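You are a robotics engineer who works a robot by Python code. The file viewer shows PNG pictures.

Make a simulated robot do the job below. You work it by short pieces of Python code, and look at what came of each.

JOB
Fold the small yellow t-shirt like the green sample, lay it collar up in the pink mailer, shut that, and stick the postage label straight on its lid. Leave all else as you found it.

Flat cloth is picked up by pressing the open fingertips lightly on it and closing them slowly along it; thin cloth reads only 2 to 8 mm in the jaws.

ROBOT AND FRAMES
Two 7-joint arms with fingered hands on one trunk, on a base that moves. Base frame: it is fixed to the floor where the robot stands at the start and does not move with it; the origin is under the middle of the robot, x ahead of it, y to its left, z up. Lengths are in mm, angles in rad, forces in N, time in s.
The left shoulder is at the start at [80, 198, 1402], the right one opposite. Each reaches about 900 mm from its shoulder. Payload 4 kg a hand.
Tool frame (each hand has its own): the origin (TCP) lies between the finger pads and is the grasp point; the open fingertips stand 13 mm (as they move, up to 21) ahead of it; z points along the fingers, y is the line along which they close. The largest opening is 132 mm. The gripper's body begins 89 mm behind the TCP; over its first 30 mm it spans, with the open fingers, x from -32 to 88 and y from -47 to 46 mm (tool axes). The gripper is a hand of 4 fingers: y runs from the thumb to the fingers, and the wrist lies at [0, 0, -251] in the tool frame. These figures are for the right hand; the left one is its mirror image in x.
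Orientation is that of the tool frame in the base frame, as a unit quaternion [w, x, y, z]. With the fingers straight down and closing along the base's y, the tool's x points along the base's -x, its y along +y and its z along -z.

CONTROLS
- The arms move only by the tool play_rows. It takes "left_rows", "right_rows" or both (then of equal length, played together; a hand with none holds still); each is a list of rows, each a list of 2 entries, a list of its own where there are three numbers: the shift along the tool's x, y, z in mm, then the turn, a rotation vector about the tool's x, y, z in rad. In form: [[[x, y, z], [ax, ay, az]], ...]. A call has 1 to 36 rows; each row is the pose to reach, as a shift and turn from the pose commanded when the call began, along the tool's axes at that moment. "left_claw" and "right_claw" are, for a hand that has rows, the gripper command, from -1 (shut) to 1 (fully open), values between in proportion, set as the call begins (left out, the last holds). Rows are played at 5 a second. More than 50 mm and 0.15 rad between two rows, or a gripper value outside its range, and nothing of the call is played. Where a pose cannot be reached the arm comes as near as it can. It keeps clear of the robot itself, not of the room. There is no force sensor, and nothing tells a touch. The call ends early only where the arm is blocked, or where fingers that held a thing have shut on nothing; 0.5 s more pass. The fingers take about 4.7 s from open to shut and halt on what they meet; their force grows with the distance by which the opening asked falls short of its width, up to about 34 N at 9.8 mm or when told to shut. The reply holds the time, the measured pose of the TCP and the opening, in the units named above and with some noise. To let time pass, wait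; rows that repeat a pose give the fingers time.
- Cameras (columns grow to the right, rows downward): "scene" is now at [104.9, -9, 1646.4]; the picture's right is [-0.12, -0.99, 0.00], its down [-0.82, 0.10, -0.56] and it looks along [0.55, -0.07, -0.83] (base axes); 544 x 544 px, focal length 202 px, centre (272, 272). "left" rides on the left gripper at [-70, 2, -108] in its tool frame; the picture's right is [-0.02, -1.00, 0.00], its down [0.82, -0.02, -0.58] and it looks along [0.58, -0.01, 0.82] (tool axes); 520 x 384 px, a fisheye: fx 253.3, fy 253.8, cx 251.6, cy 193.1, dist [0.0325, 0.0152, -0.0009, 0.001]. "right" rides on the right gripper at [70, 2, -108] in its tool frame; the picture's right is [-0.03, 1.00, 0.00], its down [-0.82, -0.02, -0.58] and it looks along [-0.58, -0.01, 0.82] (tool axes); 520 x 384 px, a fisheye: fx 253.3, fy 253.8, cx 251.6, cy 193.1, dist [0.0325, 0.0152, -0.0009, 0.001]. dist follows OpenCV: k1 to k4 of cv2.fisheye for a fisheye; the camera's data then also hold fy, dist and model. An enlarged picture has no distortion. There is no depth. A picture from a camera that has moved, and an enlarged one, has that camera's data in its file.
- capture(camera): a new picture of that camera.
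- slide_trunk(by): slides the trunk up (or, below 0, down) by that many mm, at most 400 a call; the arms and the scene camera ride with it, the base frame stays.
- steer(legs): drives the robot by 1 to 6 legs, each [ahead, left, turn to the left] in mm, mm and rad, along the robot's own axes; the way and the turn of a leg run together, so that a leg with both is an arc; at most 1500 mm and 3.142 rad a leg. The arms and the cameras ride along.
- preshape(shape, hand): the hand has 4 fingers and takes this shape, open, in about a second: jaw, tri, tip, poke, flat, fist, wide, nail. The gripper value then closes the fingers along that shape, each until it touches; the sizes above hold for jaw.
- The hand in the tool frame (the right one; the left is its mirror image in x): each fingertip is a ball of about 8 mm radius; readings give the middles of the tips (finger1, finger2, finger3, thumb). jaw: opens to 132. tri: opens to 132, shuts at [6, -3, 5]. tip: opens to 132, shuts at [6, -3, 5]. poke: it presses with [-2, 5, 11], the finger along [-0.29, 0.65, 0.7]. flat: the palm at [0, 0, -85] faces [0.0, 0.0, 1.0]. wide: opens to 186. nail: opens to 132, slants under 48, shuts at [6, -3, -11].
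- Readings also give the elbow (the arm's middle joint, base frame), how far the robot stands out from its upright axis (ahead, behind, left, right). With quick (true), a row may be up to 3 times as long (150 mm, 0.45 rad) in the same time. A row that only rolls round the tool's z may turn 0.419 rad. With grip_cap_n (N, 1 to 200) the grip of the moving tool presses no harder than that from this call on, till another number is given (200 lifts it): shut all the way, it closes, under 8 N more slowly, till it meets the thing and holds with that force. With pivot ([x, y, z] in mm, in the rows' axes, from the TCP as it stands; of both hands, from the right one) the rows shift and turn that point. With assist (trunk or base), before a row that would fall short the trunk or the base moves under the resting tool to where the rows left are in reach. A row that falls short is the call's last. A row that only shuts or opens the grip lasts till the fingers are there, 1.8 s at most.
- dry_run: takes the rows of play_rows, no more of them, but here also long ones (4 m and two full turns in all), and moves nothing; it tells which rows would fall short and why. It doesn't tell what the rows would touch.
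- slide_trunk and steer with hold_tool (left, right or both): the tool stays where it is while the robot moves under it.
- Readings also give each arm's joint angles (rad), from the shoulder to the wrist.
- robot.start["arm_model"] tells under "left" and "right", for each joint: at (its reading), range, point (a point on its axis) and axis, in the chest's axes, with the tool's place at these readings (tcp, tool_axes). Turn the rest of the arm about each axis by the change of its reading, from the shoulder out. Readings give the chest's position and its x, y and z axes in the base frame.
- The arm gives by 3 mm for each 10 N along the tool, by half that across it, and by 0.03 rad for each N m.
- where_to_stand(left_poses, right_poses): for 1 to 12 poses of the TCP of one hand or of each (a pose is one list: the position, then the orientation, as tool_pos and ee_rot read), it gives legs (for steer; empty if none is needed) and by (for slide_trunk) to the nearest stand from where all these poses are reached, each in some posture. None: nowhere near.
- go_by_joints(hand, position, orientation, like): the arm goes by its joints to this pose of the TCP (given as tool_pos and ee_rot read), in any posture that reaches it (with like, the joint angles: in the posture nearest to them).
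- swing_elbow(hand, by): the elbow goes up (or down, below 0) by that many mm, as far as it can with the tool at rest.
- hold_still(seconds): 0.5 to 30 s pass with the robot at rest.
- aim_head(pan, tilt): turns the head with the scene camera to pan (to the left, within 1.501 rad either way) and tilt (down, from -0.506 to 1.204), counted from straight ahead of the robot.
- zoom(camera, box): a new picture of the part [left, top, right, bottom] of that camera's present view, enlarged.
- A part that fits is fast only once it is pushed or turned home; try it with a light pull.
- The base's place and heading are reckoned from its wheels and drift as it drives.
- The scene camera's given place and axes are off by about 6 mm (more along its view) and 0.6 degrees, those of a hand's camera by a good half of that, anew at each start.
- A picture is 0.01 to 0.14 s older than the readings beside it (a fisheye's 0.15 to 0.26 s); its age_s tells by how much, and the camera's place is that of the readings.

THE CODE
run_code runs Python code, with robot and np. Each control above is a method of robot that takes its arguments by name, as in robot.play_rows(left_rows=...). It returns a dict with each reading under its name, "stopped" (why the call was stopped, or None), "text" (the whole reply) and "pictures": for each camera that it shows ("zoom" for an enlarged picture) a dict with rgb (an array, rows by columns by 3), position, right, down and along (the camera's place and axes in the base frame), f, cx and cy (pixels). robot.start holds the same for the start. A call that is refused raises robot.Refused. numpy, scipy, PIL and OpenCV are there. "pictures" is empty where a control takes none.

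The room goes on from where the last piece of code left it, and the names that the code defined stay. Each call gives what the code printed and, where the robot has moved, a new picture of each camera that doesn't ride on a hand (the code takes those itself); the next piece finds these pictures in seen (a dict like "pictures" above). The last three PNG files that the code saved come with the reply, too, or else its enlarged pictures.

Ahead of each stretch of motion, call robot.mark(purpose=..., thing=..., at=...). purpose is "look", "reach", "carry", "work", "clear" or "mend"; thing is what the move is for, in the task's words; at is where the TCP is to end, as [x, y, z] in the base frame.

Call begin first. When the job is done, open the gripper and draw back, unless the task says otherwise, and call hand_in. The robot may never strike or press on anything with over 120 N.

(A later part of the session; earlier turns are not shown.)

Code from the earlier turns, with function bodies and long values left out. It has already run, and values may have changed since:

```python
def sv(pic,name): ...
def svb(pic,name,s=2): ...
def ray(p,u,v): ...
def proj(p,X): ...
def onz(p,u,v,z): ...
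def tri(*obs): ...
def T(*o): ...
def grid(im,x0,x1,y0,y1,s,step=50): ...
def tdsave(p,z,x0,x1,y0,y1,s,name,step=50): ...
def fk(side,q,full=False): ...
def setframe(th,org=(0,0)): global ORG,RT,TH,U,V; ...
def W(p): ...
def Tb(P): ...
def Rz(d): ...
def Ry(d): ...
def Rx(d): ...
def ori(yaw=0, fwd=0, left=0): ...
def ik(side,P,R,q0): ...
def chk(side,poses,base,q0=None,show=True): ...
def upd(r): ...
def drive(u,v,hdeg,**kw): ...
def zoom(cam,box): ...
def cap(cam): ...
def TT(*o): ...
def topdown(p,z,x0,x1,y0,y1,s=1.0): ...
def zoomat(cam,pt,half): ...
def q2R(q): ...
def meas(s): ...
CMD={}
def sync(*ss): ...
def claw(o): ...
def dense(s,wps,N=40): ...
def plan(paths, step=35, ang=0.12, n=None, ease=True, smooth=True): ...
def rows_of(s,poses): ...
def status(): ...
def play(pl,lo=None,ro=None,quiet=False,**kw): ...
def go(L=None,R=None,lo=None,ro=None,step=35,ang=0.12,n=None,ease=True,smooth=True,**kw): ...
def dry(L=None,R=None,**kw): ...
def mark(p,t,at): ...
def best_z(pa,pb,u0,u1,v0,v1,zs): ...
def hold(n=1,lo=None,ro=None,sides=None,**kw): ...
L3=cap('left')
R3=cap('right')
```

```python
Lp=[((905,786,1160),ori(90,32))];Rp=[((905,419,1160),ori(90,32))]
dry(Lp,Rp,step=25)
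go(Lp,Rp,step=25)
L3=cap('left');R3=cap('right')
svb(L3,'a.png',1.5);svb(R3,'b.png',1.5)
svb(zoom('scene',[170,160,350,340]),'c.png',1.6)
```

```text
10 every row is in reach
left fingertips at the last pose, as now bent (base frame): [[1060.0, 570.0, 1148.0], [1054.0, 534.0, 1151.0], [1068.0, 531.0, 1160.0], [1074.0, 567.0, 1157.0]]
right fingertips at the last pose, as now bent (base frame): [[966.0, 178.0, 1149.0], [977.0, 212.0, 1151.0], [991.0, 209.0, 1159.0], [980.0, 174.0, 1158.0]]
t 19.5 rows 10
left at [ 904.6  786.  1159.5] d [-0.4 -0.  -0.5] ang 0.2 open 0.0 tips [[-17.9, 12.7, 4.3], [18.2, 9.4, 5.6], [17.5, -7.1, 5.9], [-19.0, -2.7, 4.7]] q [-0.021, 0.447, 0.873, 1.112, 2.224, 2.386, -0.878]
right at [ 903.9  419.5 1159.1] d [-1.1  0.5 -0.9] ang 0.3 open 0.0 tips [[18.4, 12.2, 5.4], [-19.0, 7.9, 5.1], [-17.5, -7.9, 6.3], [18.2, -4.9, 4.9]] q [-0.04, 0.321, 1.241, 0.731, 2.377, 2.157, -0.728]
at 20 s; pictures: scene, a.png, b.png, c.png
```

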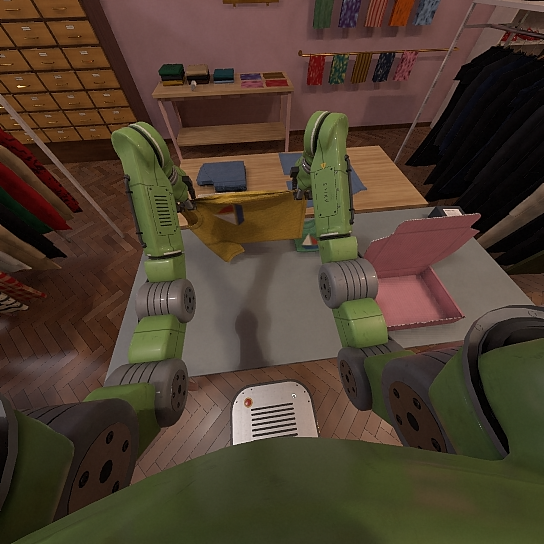

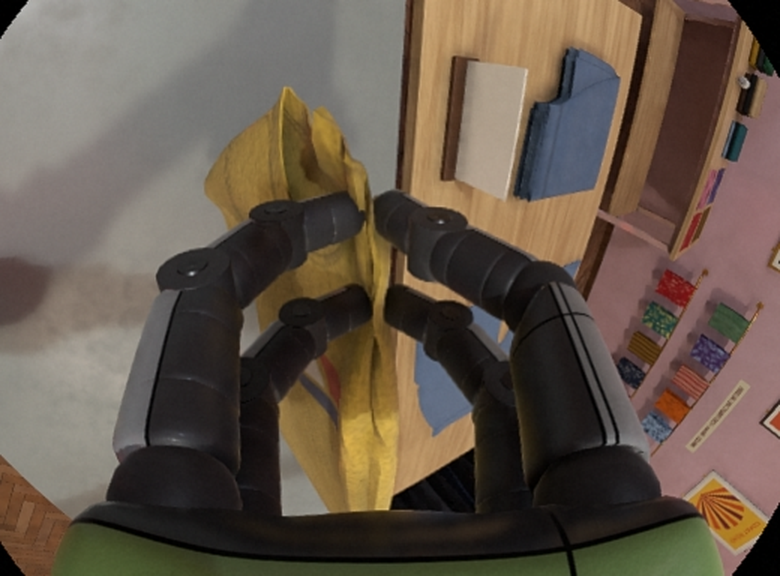

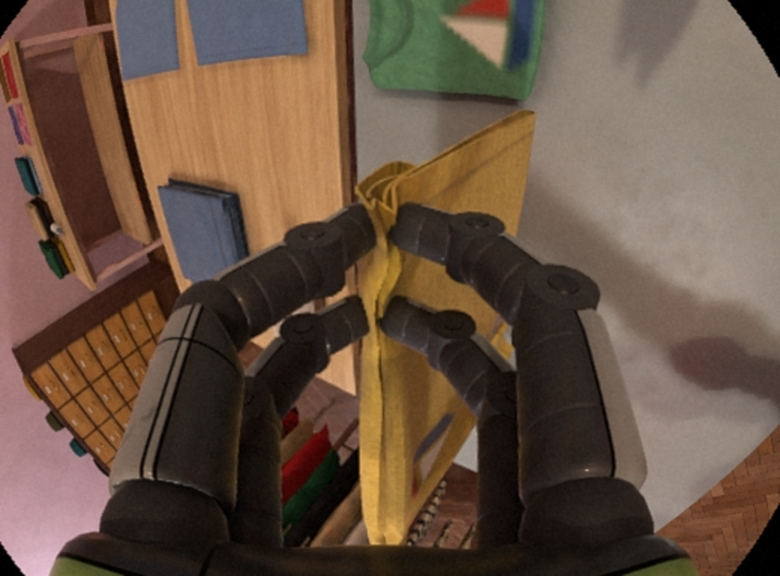

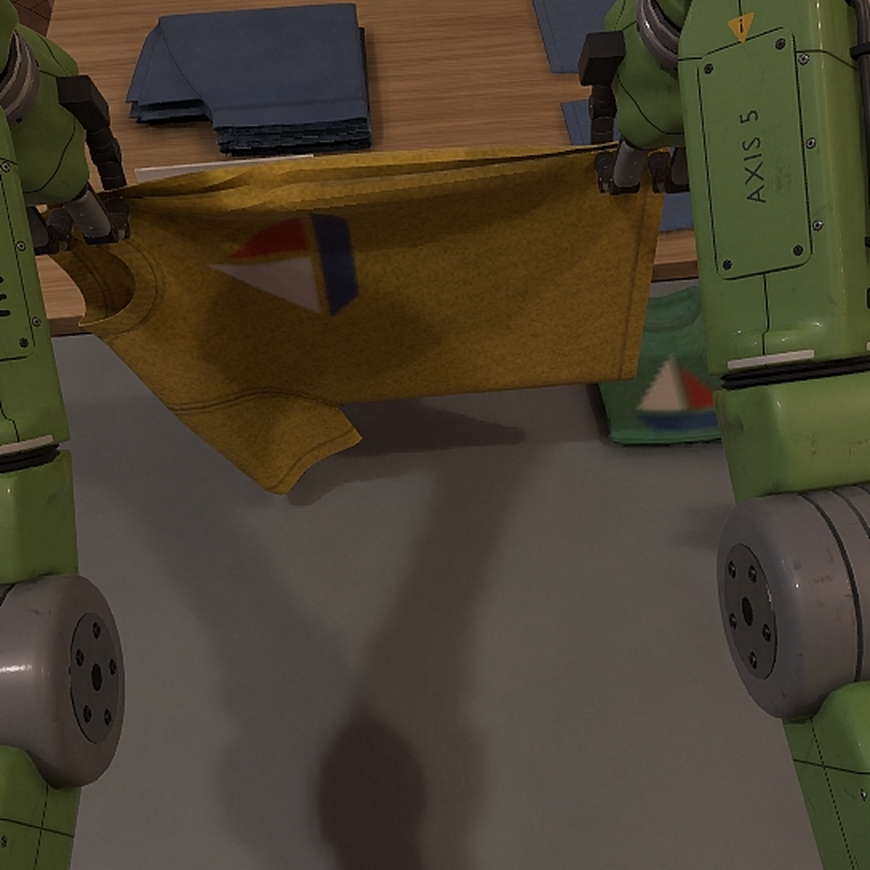

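```python
zc1=zoom('scene',[170,160,350,340])
print('tip',TT((zc1,283/1.6,493/1.6),(L3,205/1.5,186/1.5)))
print('hem corner',TT((zc1,638/1.6,378/1.6),(R3,533/1.5,111/1.5)))
print('neck',TT((zc1,79/1.6,324/1.6),(L3,287/1.5,88/1.5)))
svb(zoom('left',[100,40,270,210]),'a.png',1.6)
svb(zoom('scene',[205,230,260,285]),'b.png',1.4)
```

```text
tip (array([890.4, 720.2, 831.1]), [4.6, 4.6])
hem corner (array([896.5, 389.8, 939.6]), [0.6, 0.6])
neck (array([ 920. ,  837. , 1035.7]), [0.2, 0.2])
at 20 s; pictures: a.png, b.png
```

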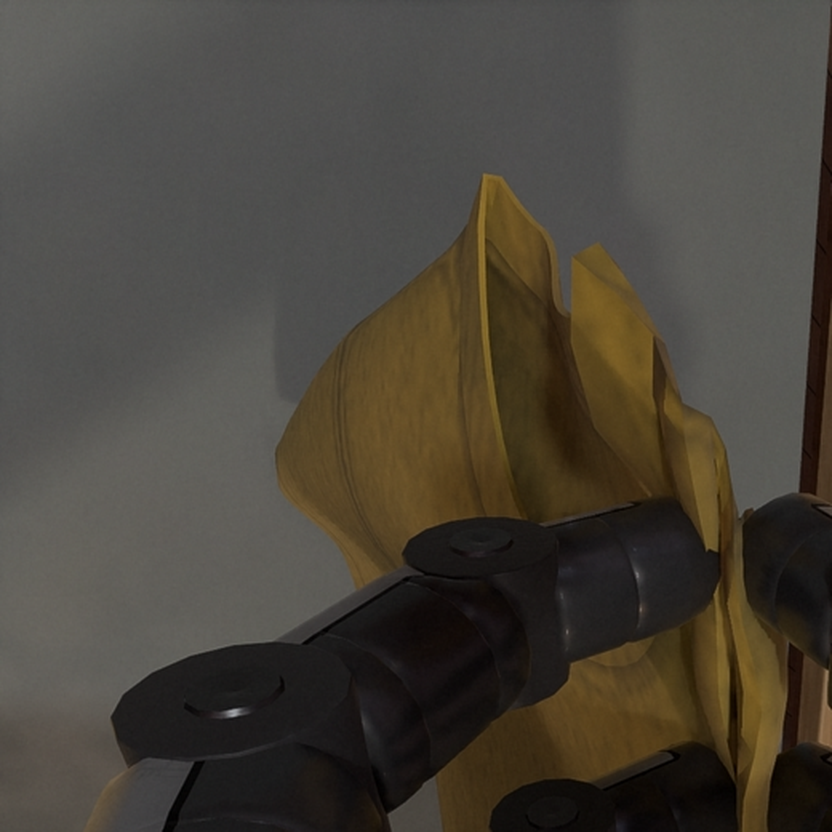

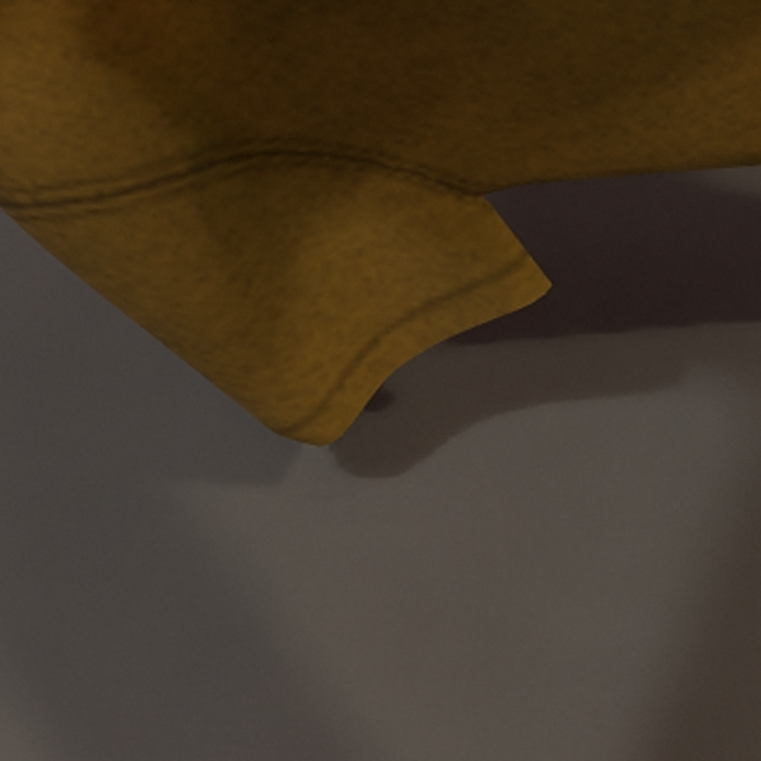

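```python
def both(path,vl,vr): return [((u,vl,z),o) for u,z,o in path],[((u,vr,z),o) for u,z,o in path]
Lp,Rp=both([(880,1130,ori(90,32)),(785,1075,ori(90,32)),(660,955,ori(90,32)),(545,840,ori(90,32))],786,419)
dry(Lp,Rp,step=22)
Lp,Rp=both([(880,1130,ori(90,32)),(785,1075,ori(90,32)),(720,1015,ori(90,32))],786,419)
go(Lp,Rp,step=20)
L3=cap('left');R3=cap('right')
svb(L3,'a.png',1.5);svb(R3,'b.png',1.5)
svb(zoom('scene',[170,190,350,370]),'c.png',1.6)
```

```text
26 every row is in reach
left fingertips at the last pose, as now bent (base frame): [[710.0, 654.0, 830.0], [705.0, 619.0, 830.0], [719.0, 615.0, 838.0], [724.0, 652.0, 837.0]]
right fingertips at the last pose, as now bent (base frame): [[616.0, 263.0, 829.0], [627.0, 297.0, 831.0], [641.0, 294.0, 839.0], [630.0, 259.0, 838.0]]
t 23.4 rows 14
left at [ 719.7  785.8 1015.2] d [-0.3 -0.2  0.2] ang 0.3 open 0.0 tips [[-17.9, 12.7, 4.3], [18.2, 9.4, 5.6], [17.5, -7.1, 5.9], [-19.0, -2.7, 4.7]] q [-0.038, -0.375, 0.859, 1.88, 2.293, 2.269, -0.784]
right at [ 718.2  418.4 1014.3] d [-1.8 -0.6 -0.7] ang 0.3 open 0.0 tips [[18.4, 12.2, 5.4], [-19.0, 7.9, 5.1], [-17.5, -7.9, 6.3], [18.2, -4.9, 4.9]] q [-0.056, -0.668, 1.293, 1.576, 2.447, 2.019, -0.635]
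at 24 s; pictures: scene, a.png, b.png, c.png
```

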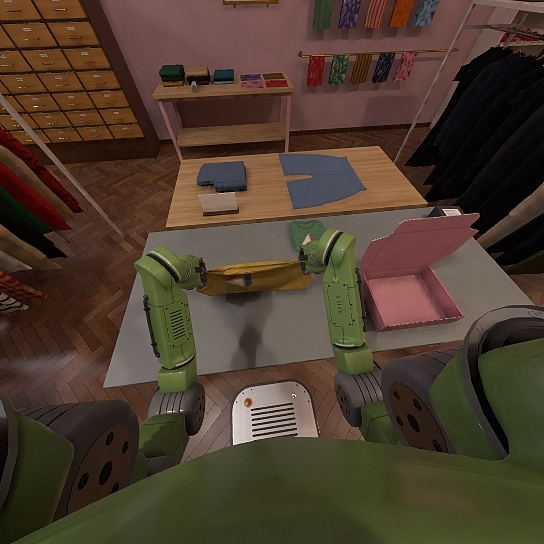

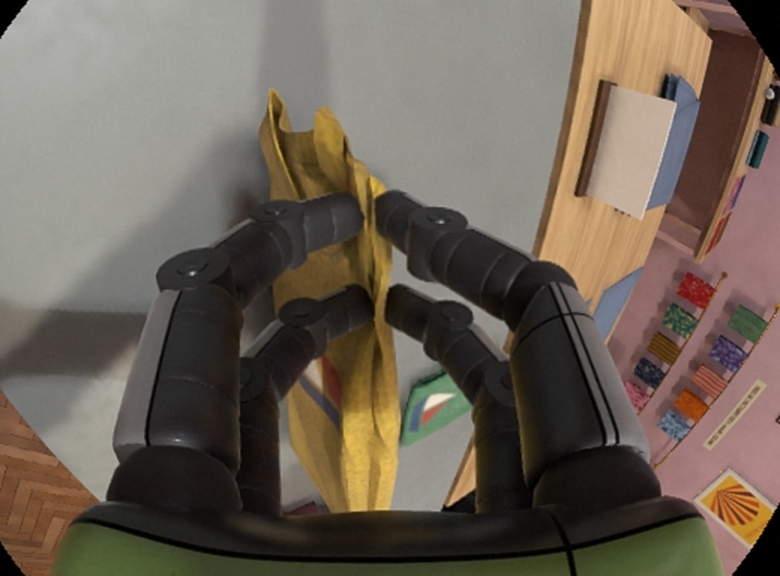

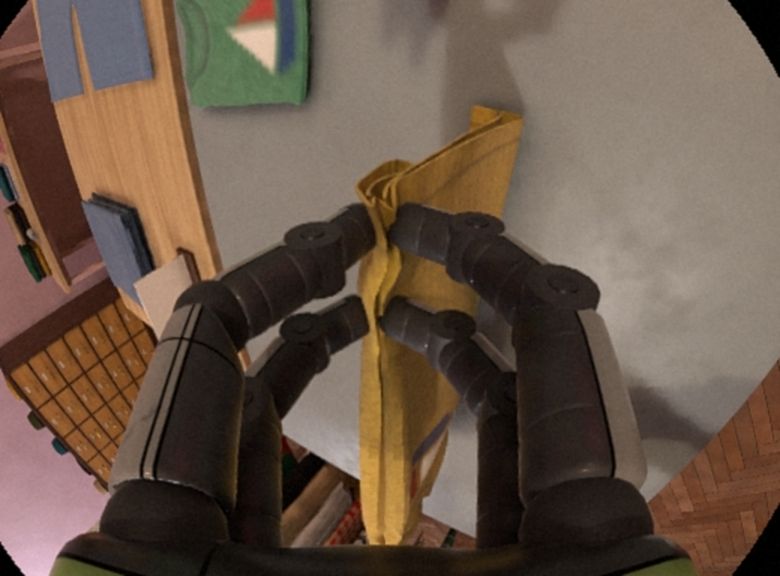

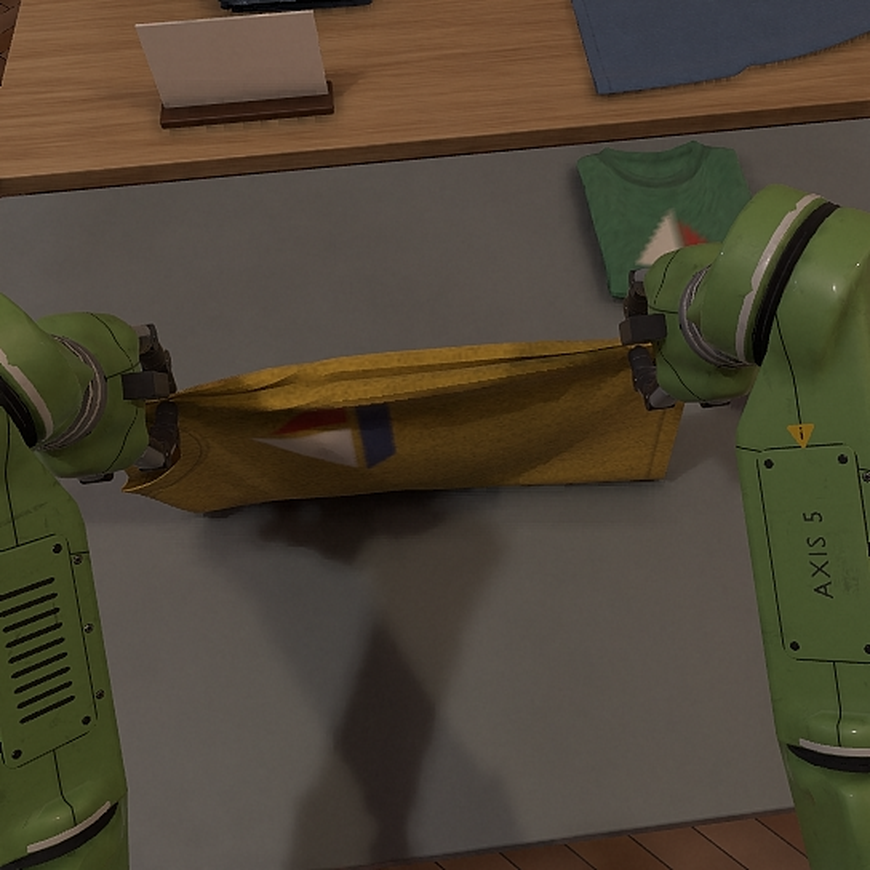

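```python
Lp,Rp=both([(640,940,ori(90,32)),(565,862,ori(90,34)),(525,828,ori(90,36))],786,419)
dry(Lp,Rp,step=20)
go(Lp,Rp,step=20)
L3=cap('left');R3=cap('right')
svb(L3,'a.png',1.5);svb(R3,'b.png',1.5)
zc=zoom('scene',[170,230,350,410]);svb(zc,'c.png',1.6)
```

```text
16 every row is in reach
left fingertips at the last pose, as now bent (base frame): [[692.0, 659.0, 817.0], [686.0, 623.0, 818.0], [700.0, 620.0, 827.0], [705.0, 657.0, 826.0]]
right fingertips at the last pose, as now bent (base frame): [[597.0, 267.0, 817.0], [609.0, 301.0, 819.0], [622.0, 298.0, 827.0], [610.0, 264.0, 827.0]]
t 28.7 rows 16
left at [525.2 785.4 827.5] d [ 0.2 -0.6 -0.5] ang 0.3 open 0.0 tips [[-17.9, 12.7, 4.3], [17.4, 9.0, 5.7], [17.5, -7.1, 5.9], [-19.0, -2.7, 4.7]] q [-0.147, -0.969, 0.251, 2.267, 2.737, 1.089, -0.099]
right at [523.7 418.9 827.8] d [-1.3 -0.1 -0.2] ang 0.4 open 0.0 tips [[18.4, 12.2, 5.4], [-19.0, 7.9, 5.1], [-17.5, -7.9, 6.3], [18.2, -4.9, 4.9]] q [-0.18, -1.126, 0.525, 2.105, 2.737, 1.044, -0.065]
at 29 s; pictures: scene, a.png, b.png, c.png
```

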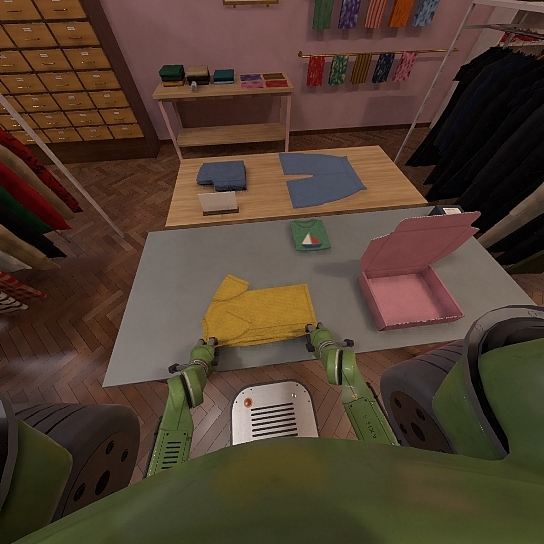

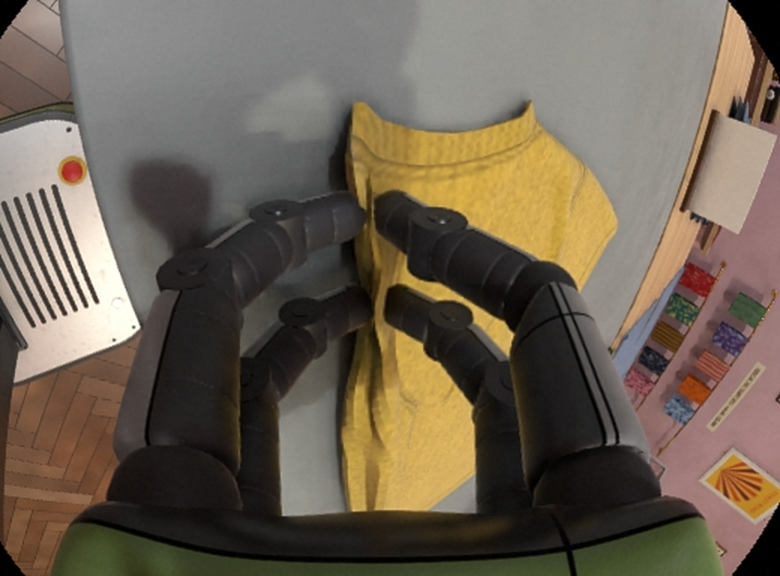

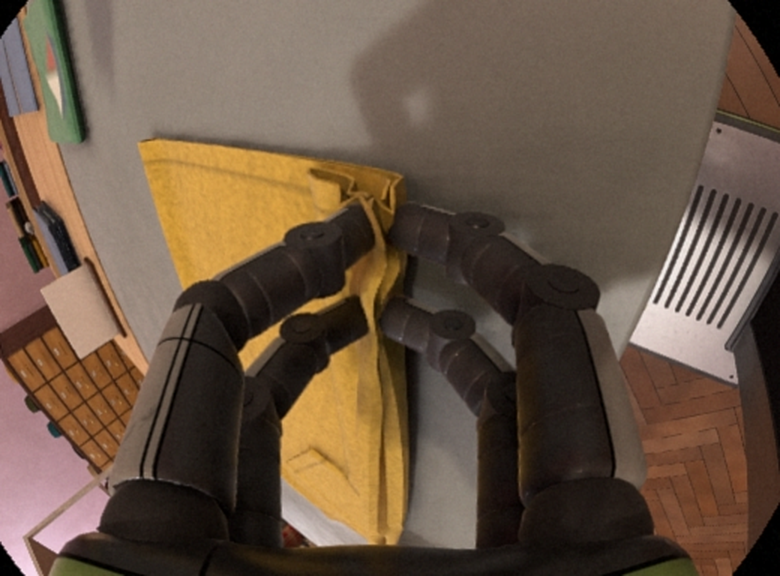

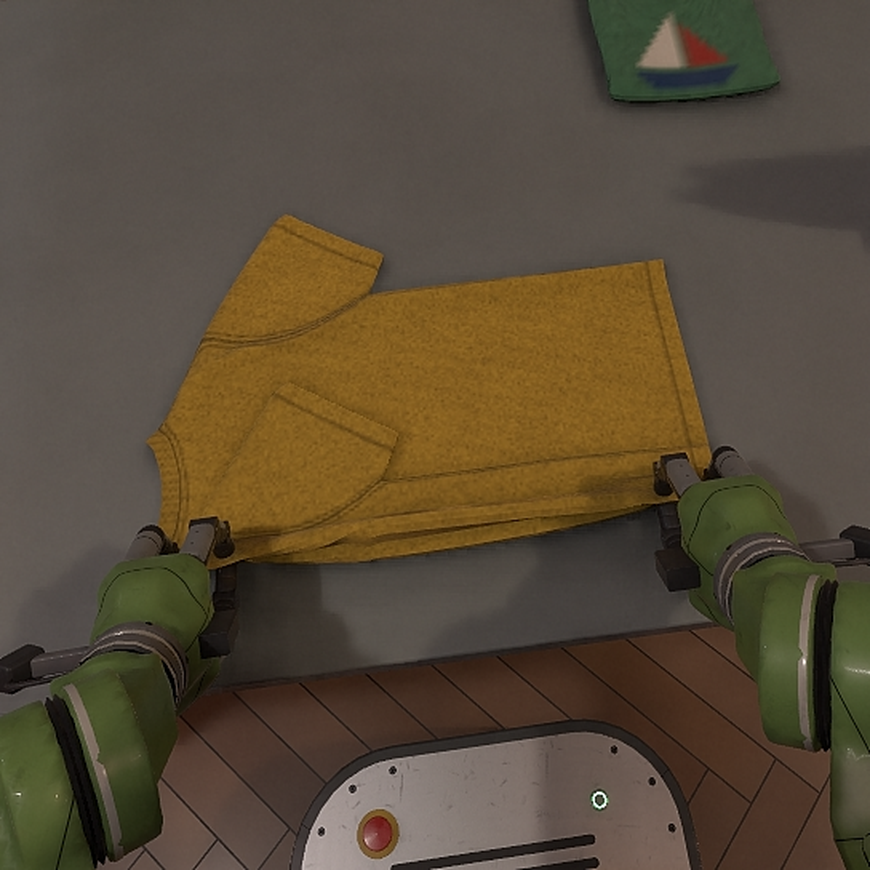

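```python
mark('clear','yellow t-shirt',[500,786,880])
Lp,Rp=both([(518,833,ori(90,34))],786,419)
go(Lp,Rp,lo=40,ro=40,n=7)
Lp,Rp=both([(495,845,ori(90,26)),(490,890,ori(90,15))],786,419)
dry(Lp,Rp,step=20)
go(Lp,Rp,step=20)
L3=cap('left');R3=cap('right')
svb(R3,'b.png',1.5)
zc=zoom('scene',[185,250,335,400]);svb(zc,'a.png',1.6)
tdsave(zc,808,440,900,340,900,1.8,'c.png',20)
```

```text
t 30.9 rows 7
left at [517.8 785.8 833. ] d [-0.2 -0.2  0. ] ang 0.0 open 41.0 tips [[-18.3, 27.5, 5.2], [18.5, 28.9, 5.1], [18.3, -28.9, 5.0], [-18.9, -27.8, 4.6]] q [-0.154, -1.012, 0.311, 2.281, 2.714, 1.169, -0.124]
right at [517.  418.9 833. ] d [-1.  -0.1  0. ] ang 0.3 open 41.6 tips [[17.7, 28.0, 5.1], [-17.9, 28.4, 4.6], [-17.6, -27.8, 4.8], [17.7, -27.7, 5.7]] q [-0.176, -1.065, 0.41, 2.22, 2.721, 1.148, -0.113]
5 every row is in reach
left fingertips at the last pose, as now bent (base frame): [[640.0, 671.0, 878.0], [631.0, 637.0, 877.0], [685.0, 623.0, 893.0], [693.0, 660.0, 892.0]]
right fingertips at the last pose, as now bent (base frame): [[545.0, 280.0, 878.0], [553.0, 315.0, 878.0], [606.0, 302.0, 892.0], [597.0, 267.0, 892.0]]
t 32.4 rows 5
left at [490.1 785.4 889.9] d [ 0.1 -0.6 -0.1] ang 0.3 open 41.0 tips [[-18.3, 27.5, 5.2], [18.5, 28.9, 5.1], [18.3, -28.9, 5.0], [-18.9, -27.8, 4.6]] q [-0.086, -0.958, 0.571, 2.346, 2.41, 2.093, -0.623]
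right at [489.7 418.9 890. ] d [-0.3 -0.1  0. ] ang 0.2 open 41.6 tips [[17.7, 28.0, 5.1], [-17.9, 28.4, 4.6], [-17.6, -27.8, 4.8], [17.7, -27.7, 5.7]] q [-0.126, -0.939, 0.562, 2.344, 2.388, 2.107, -0.614]
at 32 s; pictures: scene, b.png, a.png, c.png
```

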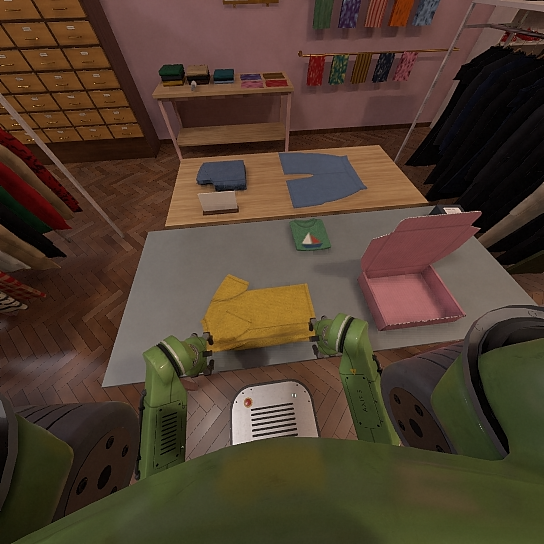

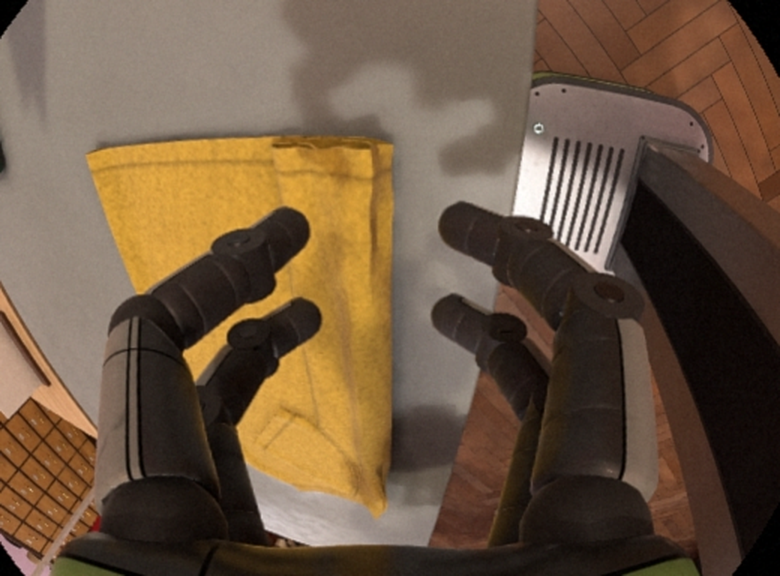

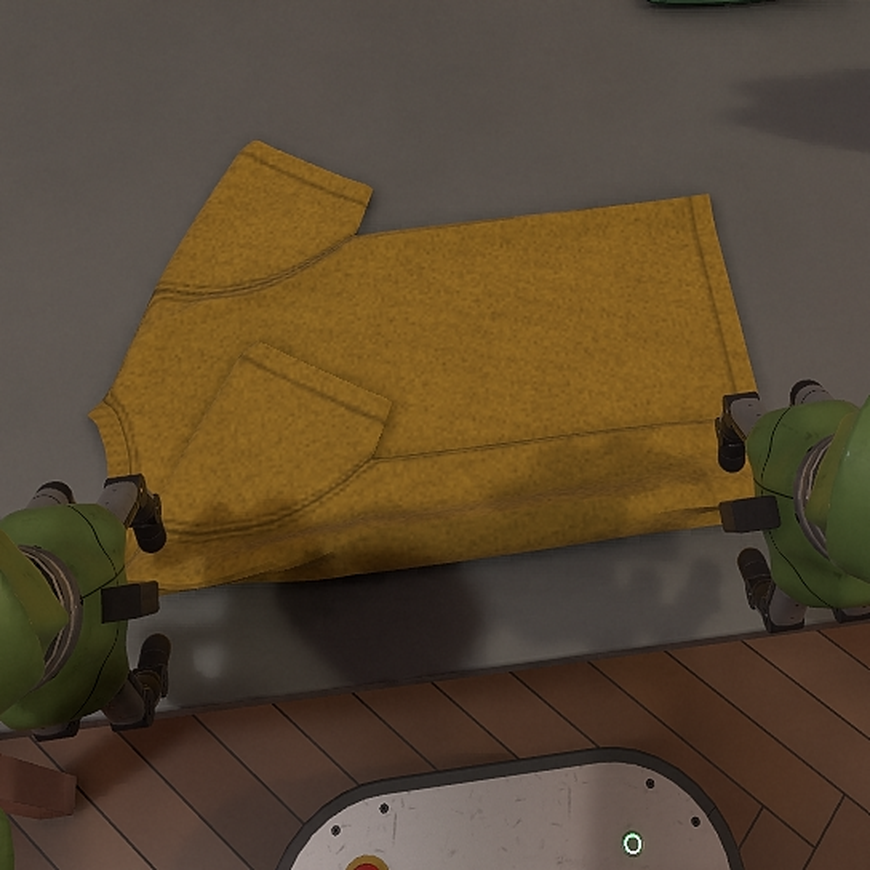

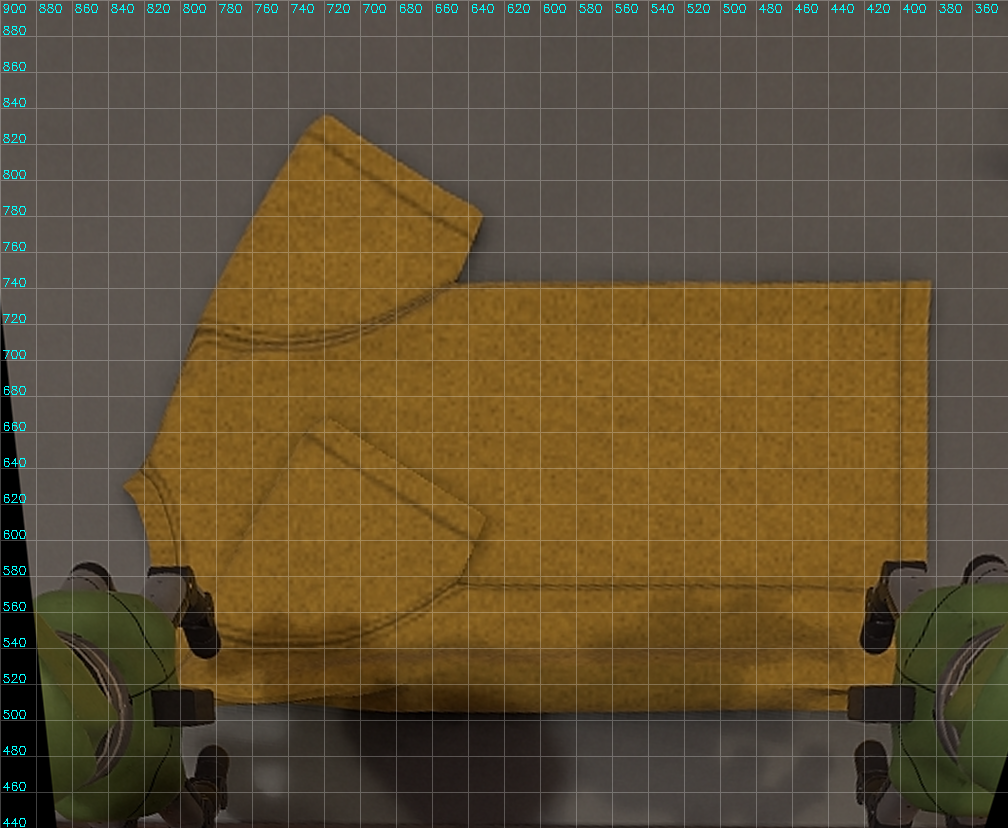

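```python
mark('reach','yellow t-shirt',[792,715,815])
go([((640,750,890),ori(90,7)),((792,715,850),ori(90))],[((610,419,890),ori(90,7)),((723,419,850),ori(90))],lo=34,ro=32)
L3=cap('left');R3=cap('right')
tdsave(L3,805,480,900,560,880,2.2,'a.png',20); tdsave(R3,805,480,900,320,640,2.2,'b.png',20)
```

```text
t 35.7 rows 11
left at [793.5 714.4 849.6] d [ 1.5 -0.6 -0.4] ang 0.2 open 34.6 tips [[-18.3, 25.4, 5.6], [18.0, 25.2, 4.8], [17.7, -24.1, 5.3], [-18.4, -24.4, 5.3]] q [-0.162, 0.3, 0.508, 1.0, 2.32, 2.267, -0.649]
right at [722.3 418.9 848.9] d [-0.7 -0.1 -1.1] ang 0.3 open 31.6 tips [[17.7, 23.7, 4.7], [-18.1, 24.0, 4.4], [-18.2, -22.4, 4.7], [18.1, -24.2, 5.7]] q [-0.044, -0.037, 0.703, 1.225, 2.211, 2.428, -0.899]
at 36 s; pictures: scene, a.png, b.png
```

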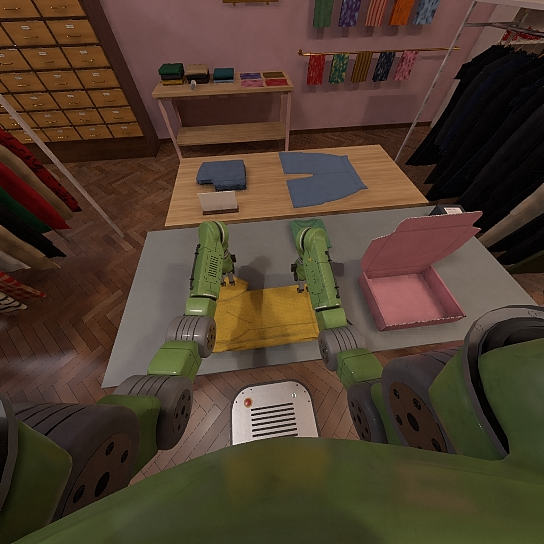

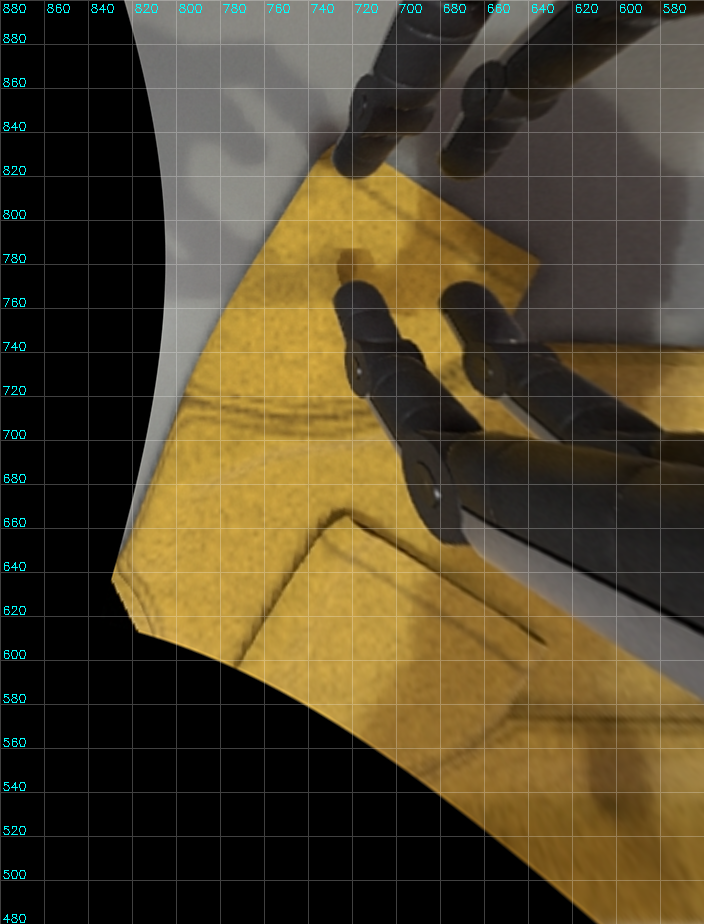

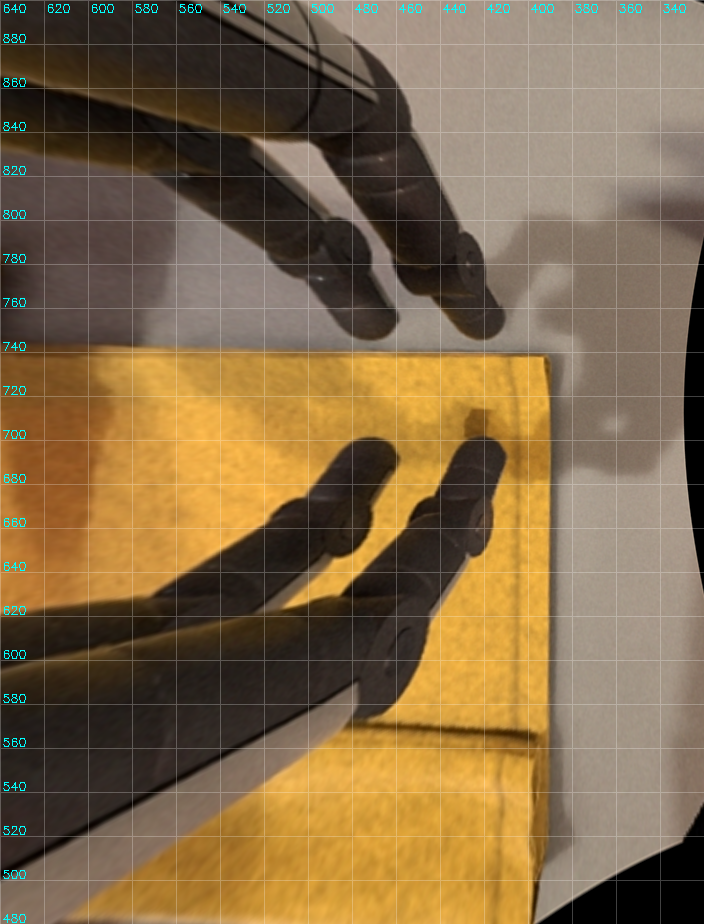

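```python
go([((790,717,814.5),None)],[((718,420,814.5),None)],step=12)
mark('work','yellow t-shirt',[578,717,836])
hold(1,lo=0,ro=0)
L3=cap('left');R3=cap('right')
svb(L3,'a.png',1.8);svb(R3,'b.png',1.8)
zc=zoom('scene',[185,250,335,400]);tdsave(zc,808,440,900,340,900,1.8,'c.png',20)
```

```text
t 37.0 rows 4
left at [791.8 716.4 815.5] d [ 1.8 -0.6  1. ] ang 0.2 open 34.8 tips [[-18.3, 25.4, 5.6], [18.0, 25.2, 4.8], [17.7, -24.1, 5.3], [-18.4, -24.4, 5.3]] q [-0.157, 0.319, 0.417, 0.984, 2.407, 2.129, -0.567]
right at [717.2 419.5 815.8] d [-0.8 -0.5  1.3] ang 0.3 open 31.6 tips [[17.5, 23.1, 4.8], [-18.6, 23.7, 5.5], [-18.2, -22.4, 4.7], [18.1, -24.2, 5.7]] q [-0.045, -0.024, 0.602, 1.239, 2.306, 2.293, -0.803]
t 39.7 rows 1
left at [792.2 716.3 816.5] d [ 2.2 -0.7  2. ] ang 0.2 open 0.0 tips [[-18.0, 10.4, 5.9], [18.1, 8.3, 5.8], [17.1, -7.7, 5.7], [-19.6, -4.1, 5.7]] q [-0.157, 0.321, 0.417, 0.984, 2.409, 2.129, -0.569]
right at [717.3 419.9 816.7] d [-0.7 -0.1  2.2] ang 0.3 open 0.0 tips [[18.1, 13.9, 5.9], [-18.1, 9.0, 5.4], [-18.8, -6.0, 5.8], [18.1, -2.5, 5.7]] q [-0.045, -0.023, 0.604, 1.237, 2.306, 2.297, -0.805]
at 40 s; pictures: scene, a.png, b.png, c.png
```

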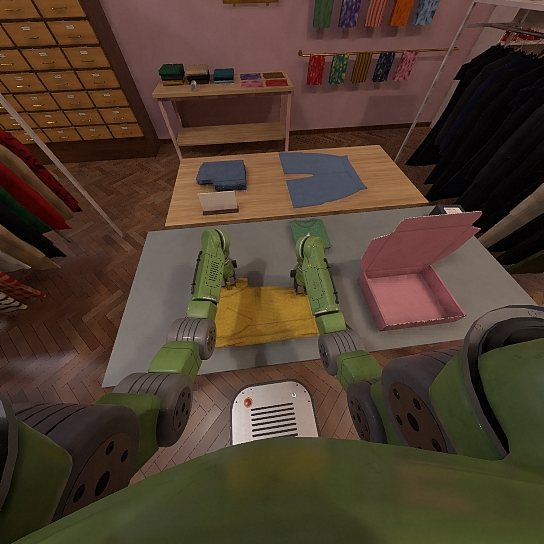

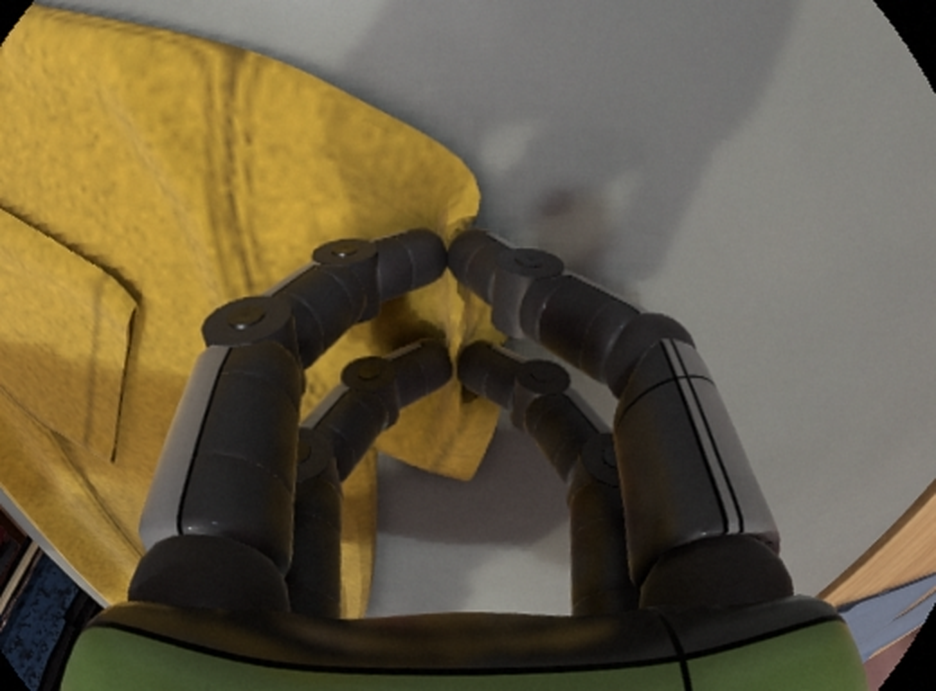

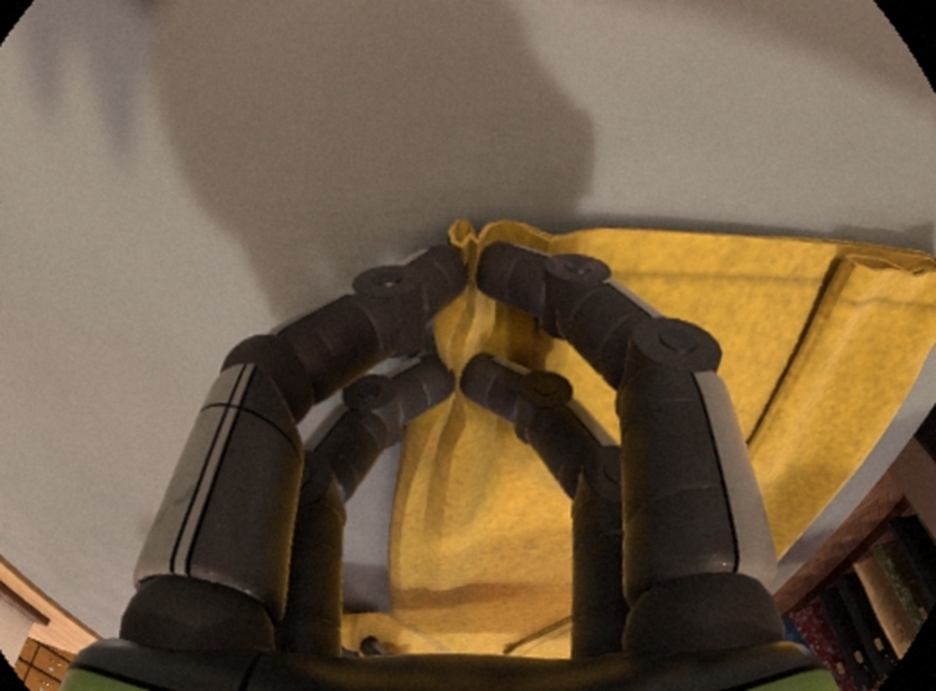

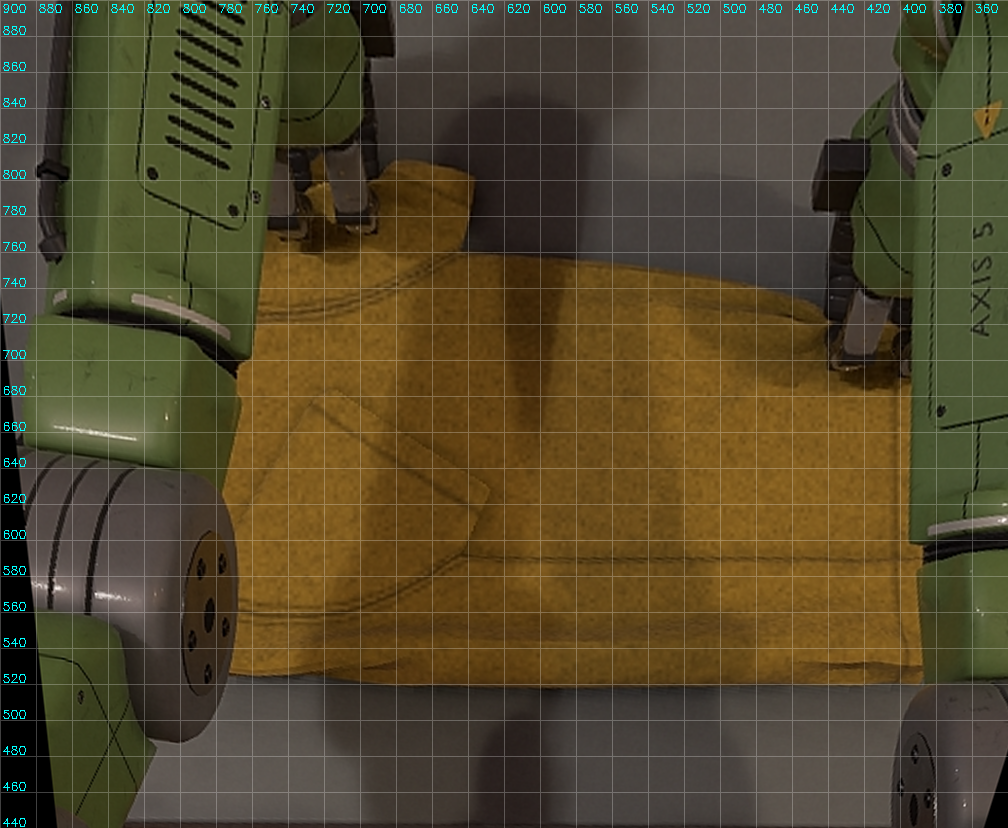

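```python
def arcpts(ths):
    Lp=[];Rp=[]
    for th in ths:
        t=np.radians(th); o=ori(90,38*th/180)
        Lp.append(((690+100*np.cos(t),717,815+80*np.sin(t)+22*th/180),o))
        Rp.append(((688+30*np.cos(t),420,815+28*np.sin(t)+20*th/180),o))
    return Lp,Rp
Lp,Rp=arcpts([30,60,90,120,150,180])
dry(Lp,Rp,step=18)
Lp,Rp=arcpts([30,60,90])
go(Lp,Rp,step=18)
L3=cap('left');R3=cap('right')
svb(L3,'a.png',1.6);svb(R3,'b.png',1.6)
zc=zoom('scene',[185,250,335,400]);svb(zc,'c.png',1.6)
```

```text
18 every row is in reach
left fingertips at the last pose, as now bent (base frame): [[742.0, 576.0, 825.0], [735.0, 540.0, 827.0], [748.0, 537.0, 837.0], [753.0, 574.0, 835.0]]
right fingertips at the last pose, as now bent (base frame): [[726.0, 237.0, 821.0], [738.0, 271.0, 824.0], [750.0, 268.0, 834.0], [738.0, 234.0, 831.0]]
t 42.6 rows 10
left at [691.  716.8 905.7] d [ 1.  -0.2 -0.3] ang 0.3 open 0.0 tips [[-17.9, 10.9, 4.9], [17.7, 7.5, 5.8], [17.1, -7.7, 5.7], [-19.6, -4.1, 5.7]] q [-0.246, -0.339, 0.731, 1.721, 2.255, 2.248, -0.579]
right at [686.8 419.3 852.9] d [-1.2 -0.7 -0.1] ang 0.2 open 0.0 tips [[18.1, 13.9, 5.9], [-18.1, 9.0, 5.4], [-18.7, -6.2, 5.8], [18.1, -2.5, 5.7]] q [-0.058, -0.365, 0.609, 1.724, 2.457, 2.012, -0.621]
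at 43 s; pictures: scene, a.png, b.png, c.png
```

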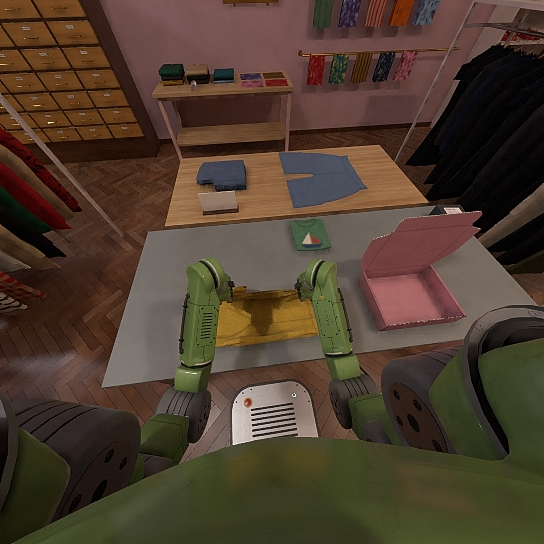

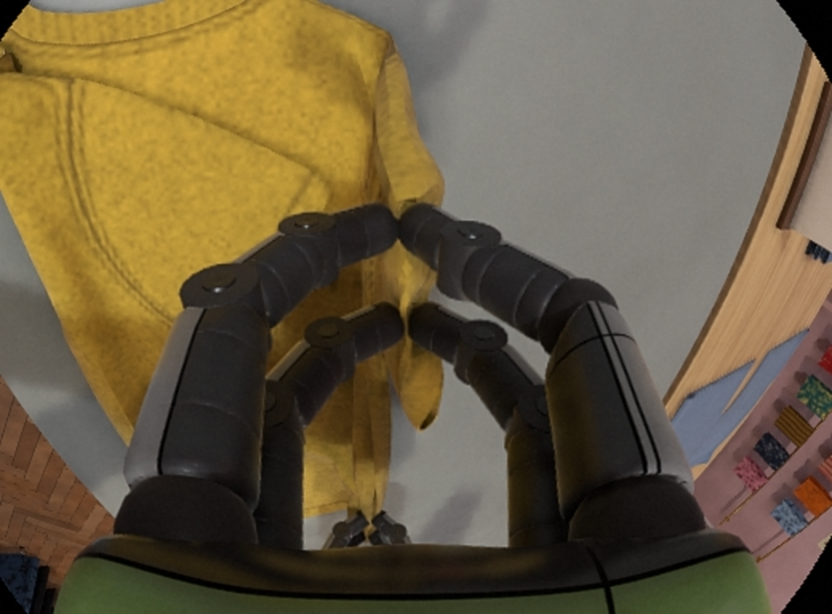

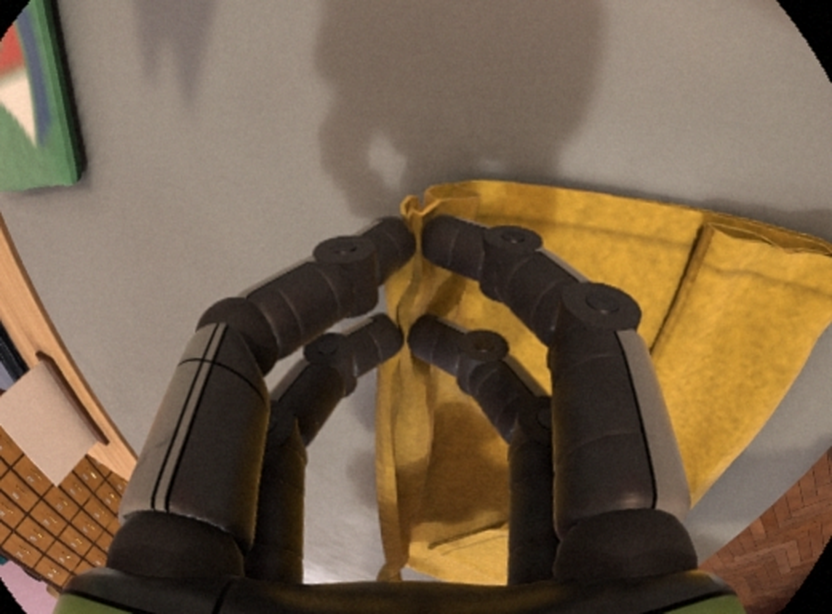

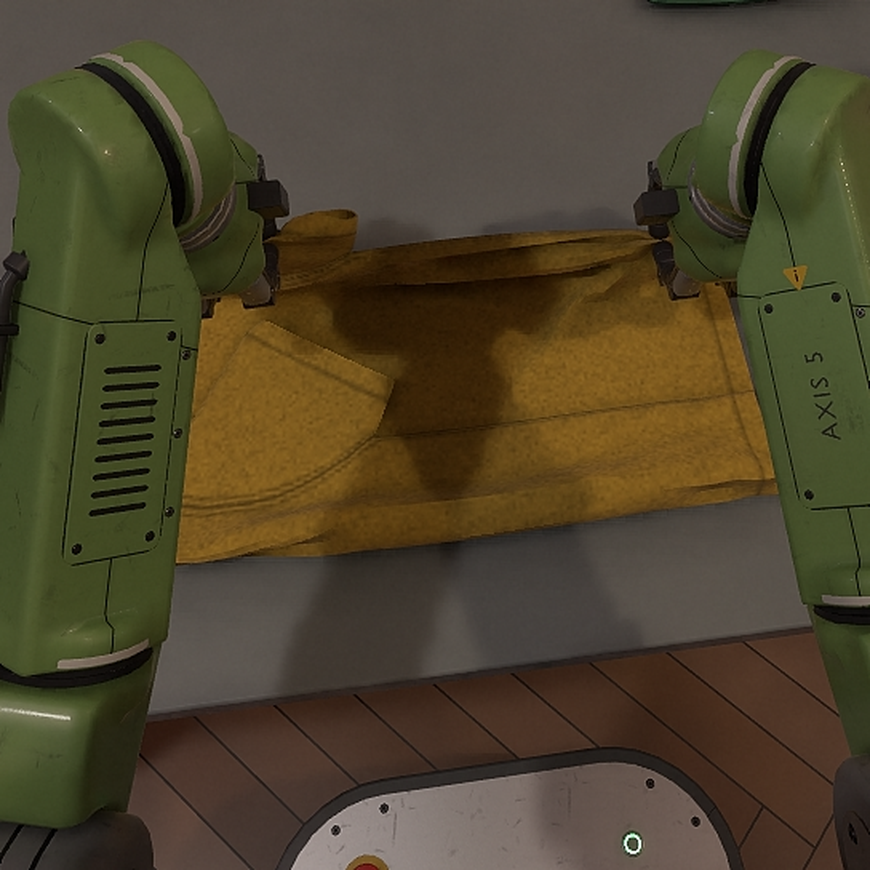

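```python
Lp,Rp=arcpts([120,150,180])
go(Lp,Rp,step=18)
L3=cap('left');R3=cap('right')
svb(L3,'a.png',1.6);svb(R3,'b.png',1.6)
zc=zoom('scene',[185,250,335,400]);tdsave(zc,810,440,800,340,900,1.8,'c.png',20)
```

```text
t 47.3 rows 9
left at [589.7 717.  837.1] d [-0.3  0.   0.1] ang 0.3 open 0.0 tips [[-19.3, 10.0, 5.9], [18.5, 7.2, 5.2], [18.2, -8.8, 5.8], [-19.6, -4.1, 5.7]] q [-0.522, -0.723, 0.304, 2.149, 2.412, 1.37, 0.187]
right at [656.9 419.4 834.3] d [-1.1 -0.6 -0.7] ang 0.1 open 0.0 tips [[18.1, 13.9, 5.9], [-18.1, 9.0, 5.4], [-18.7, -6.2, 5.8], [18.1, -2.5, 5.7]] q [-0.08, -0.602, 0.379, 1.997, 2.728, 1.311, -0.29]
at 48 s; pictures: scene, a.png, b.png, c.png
```

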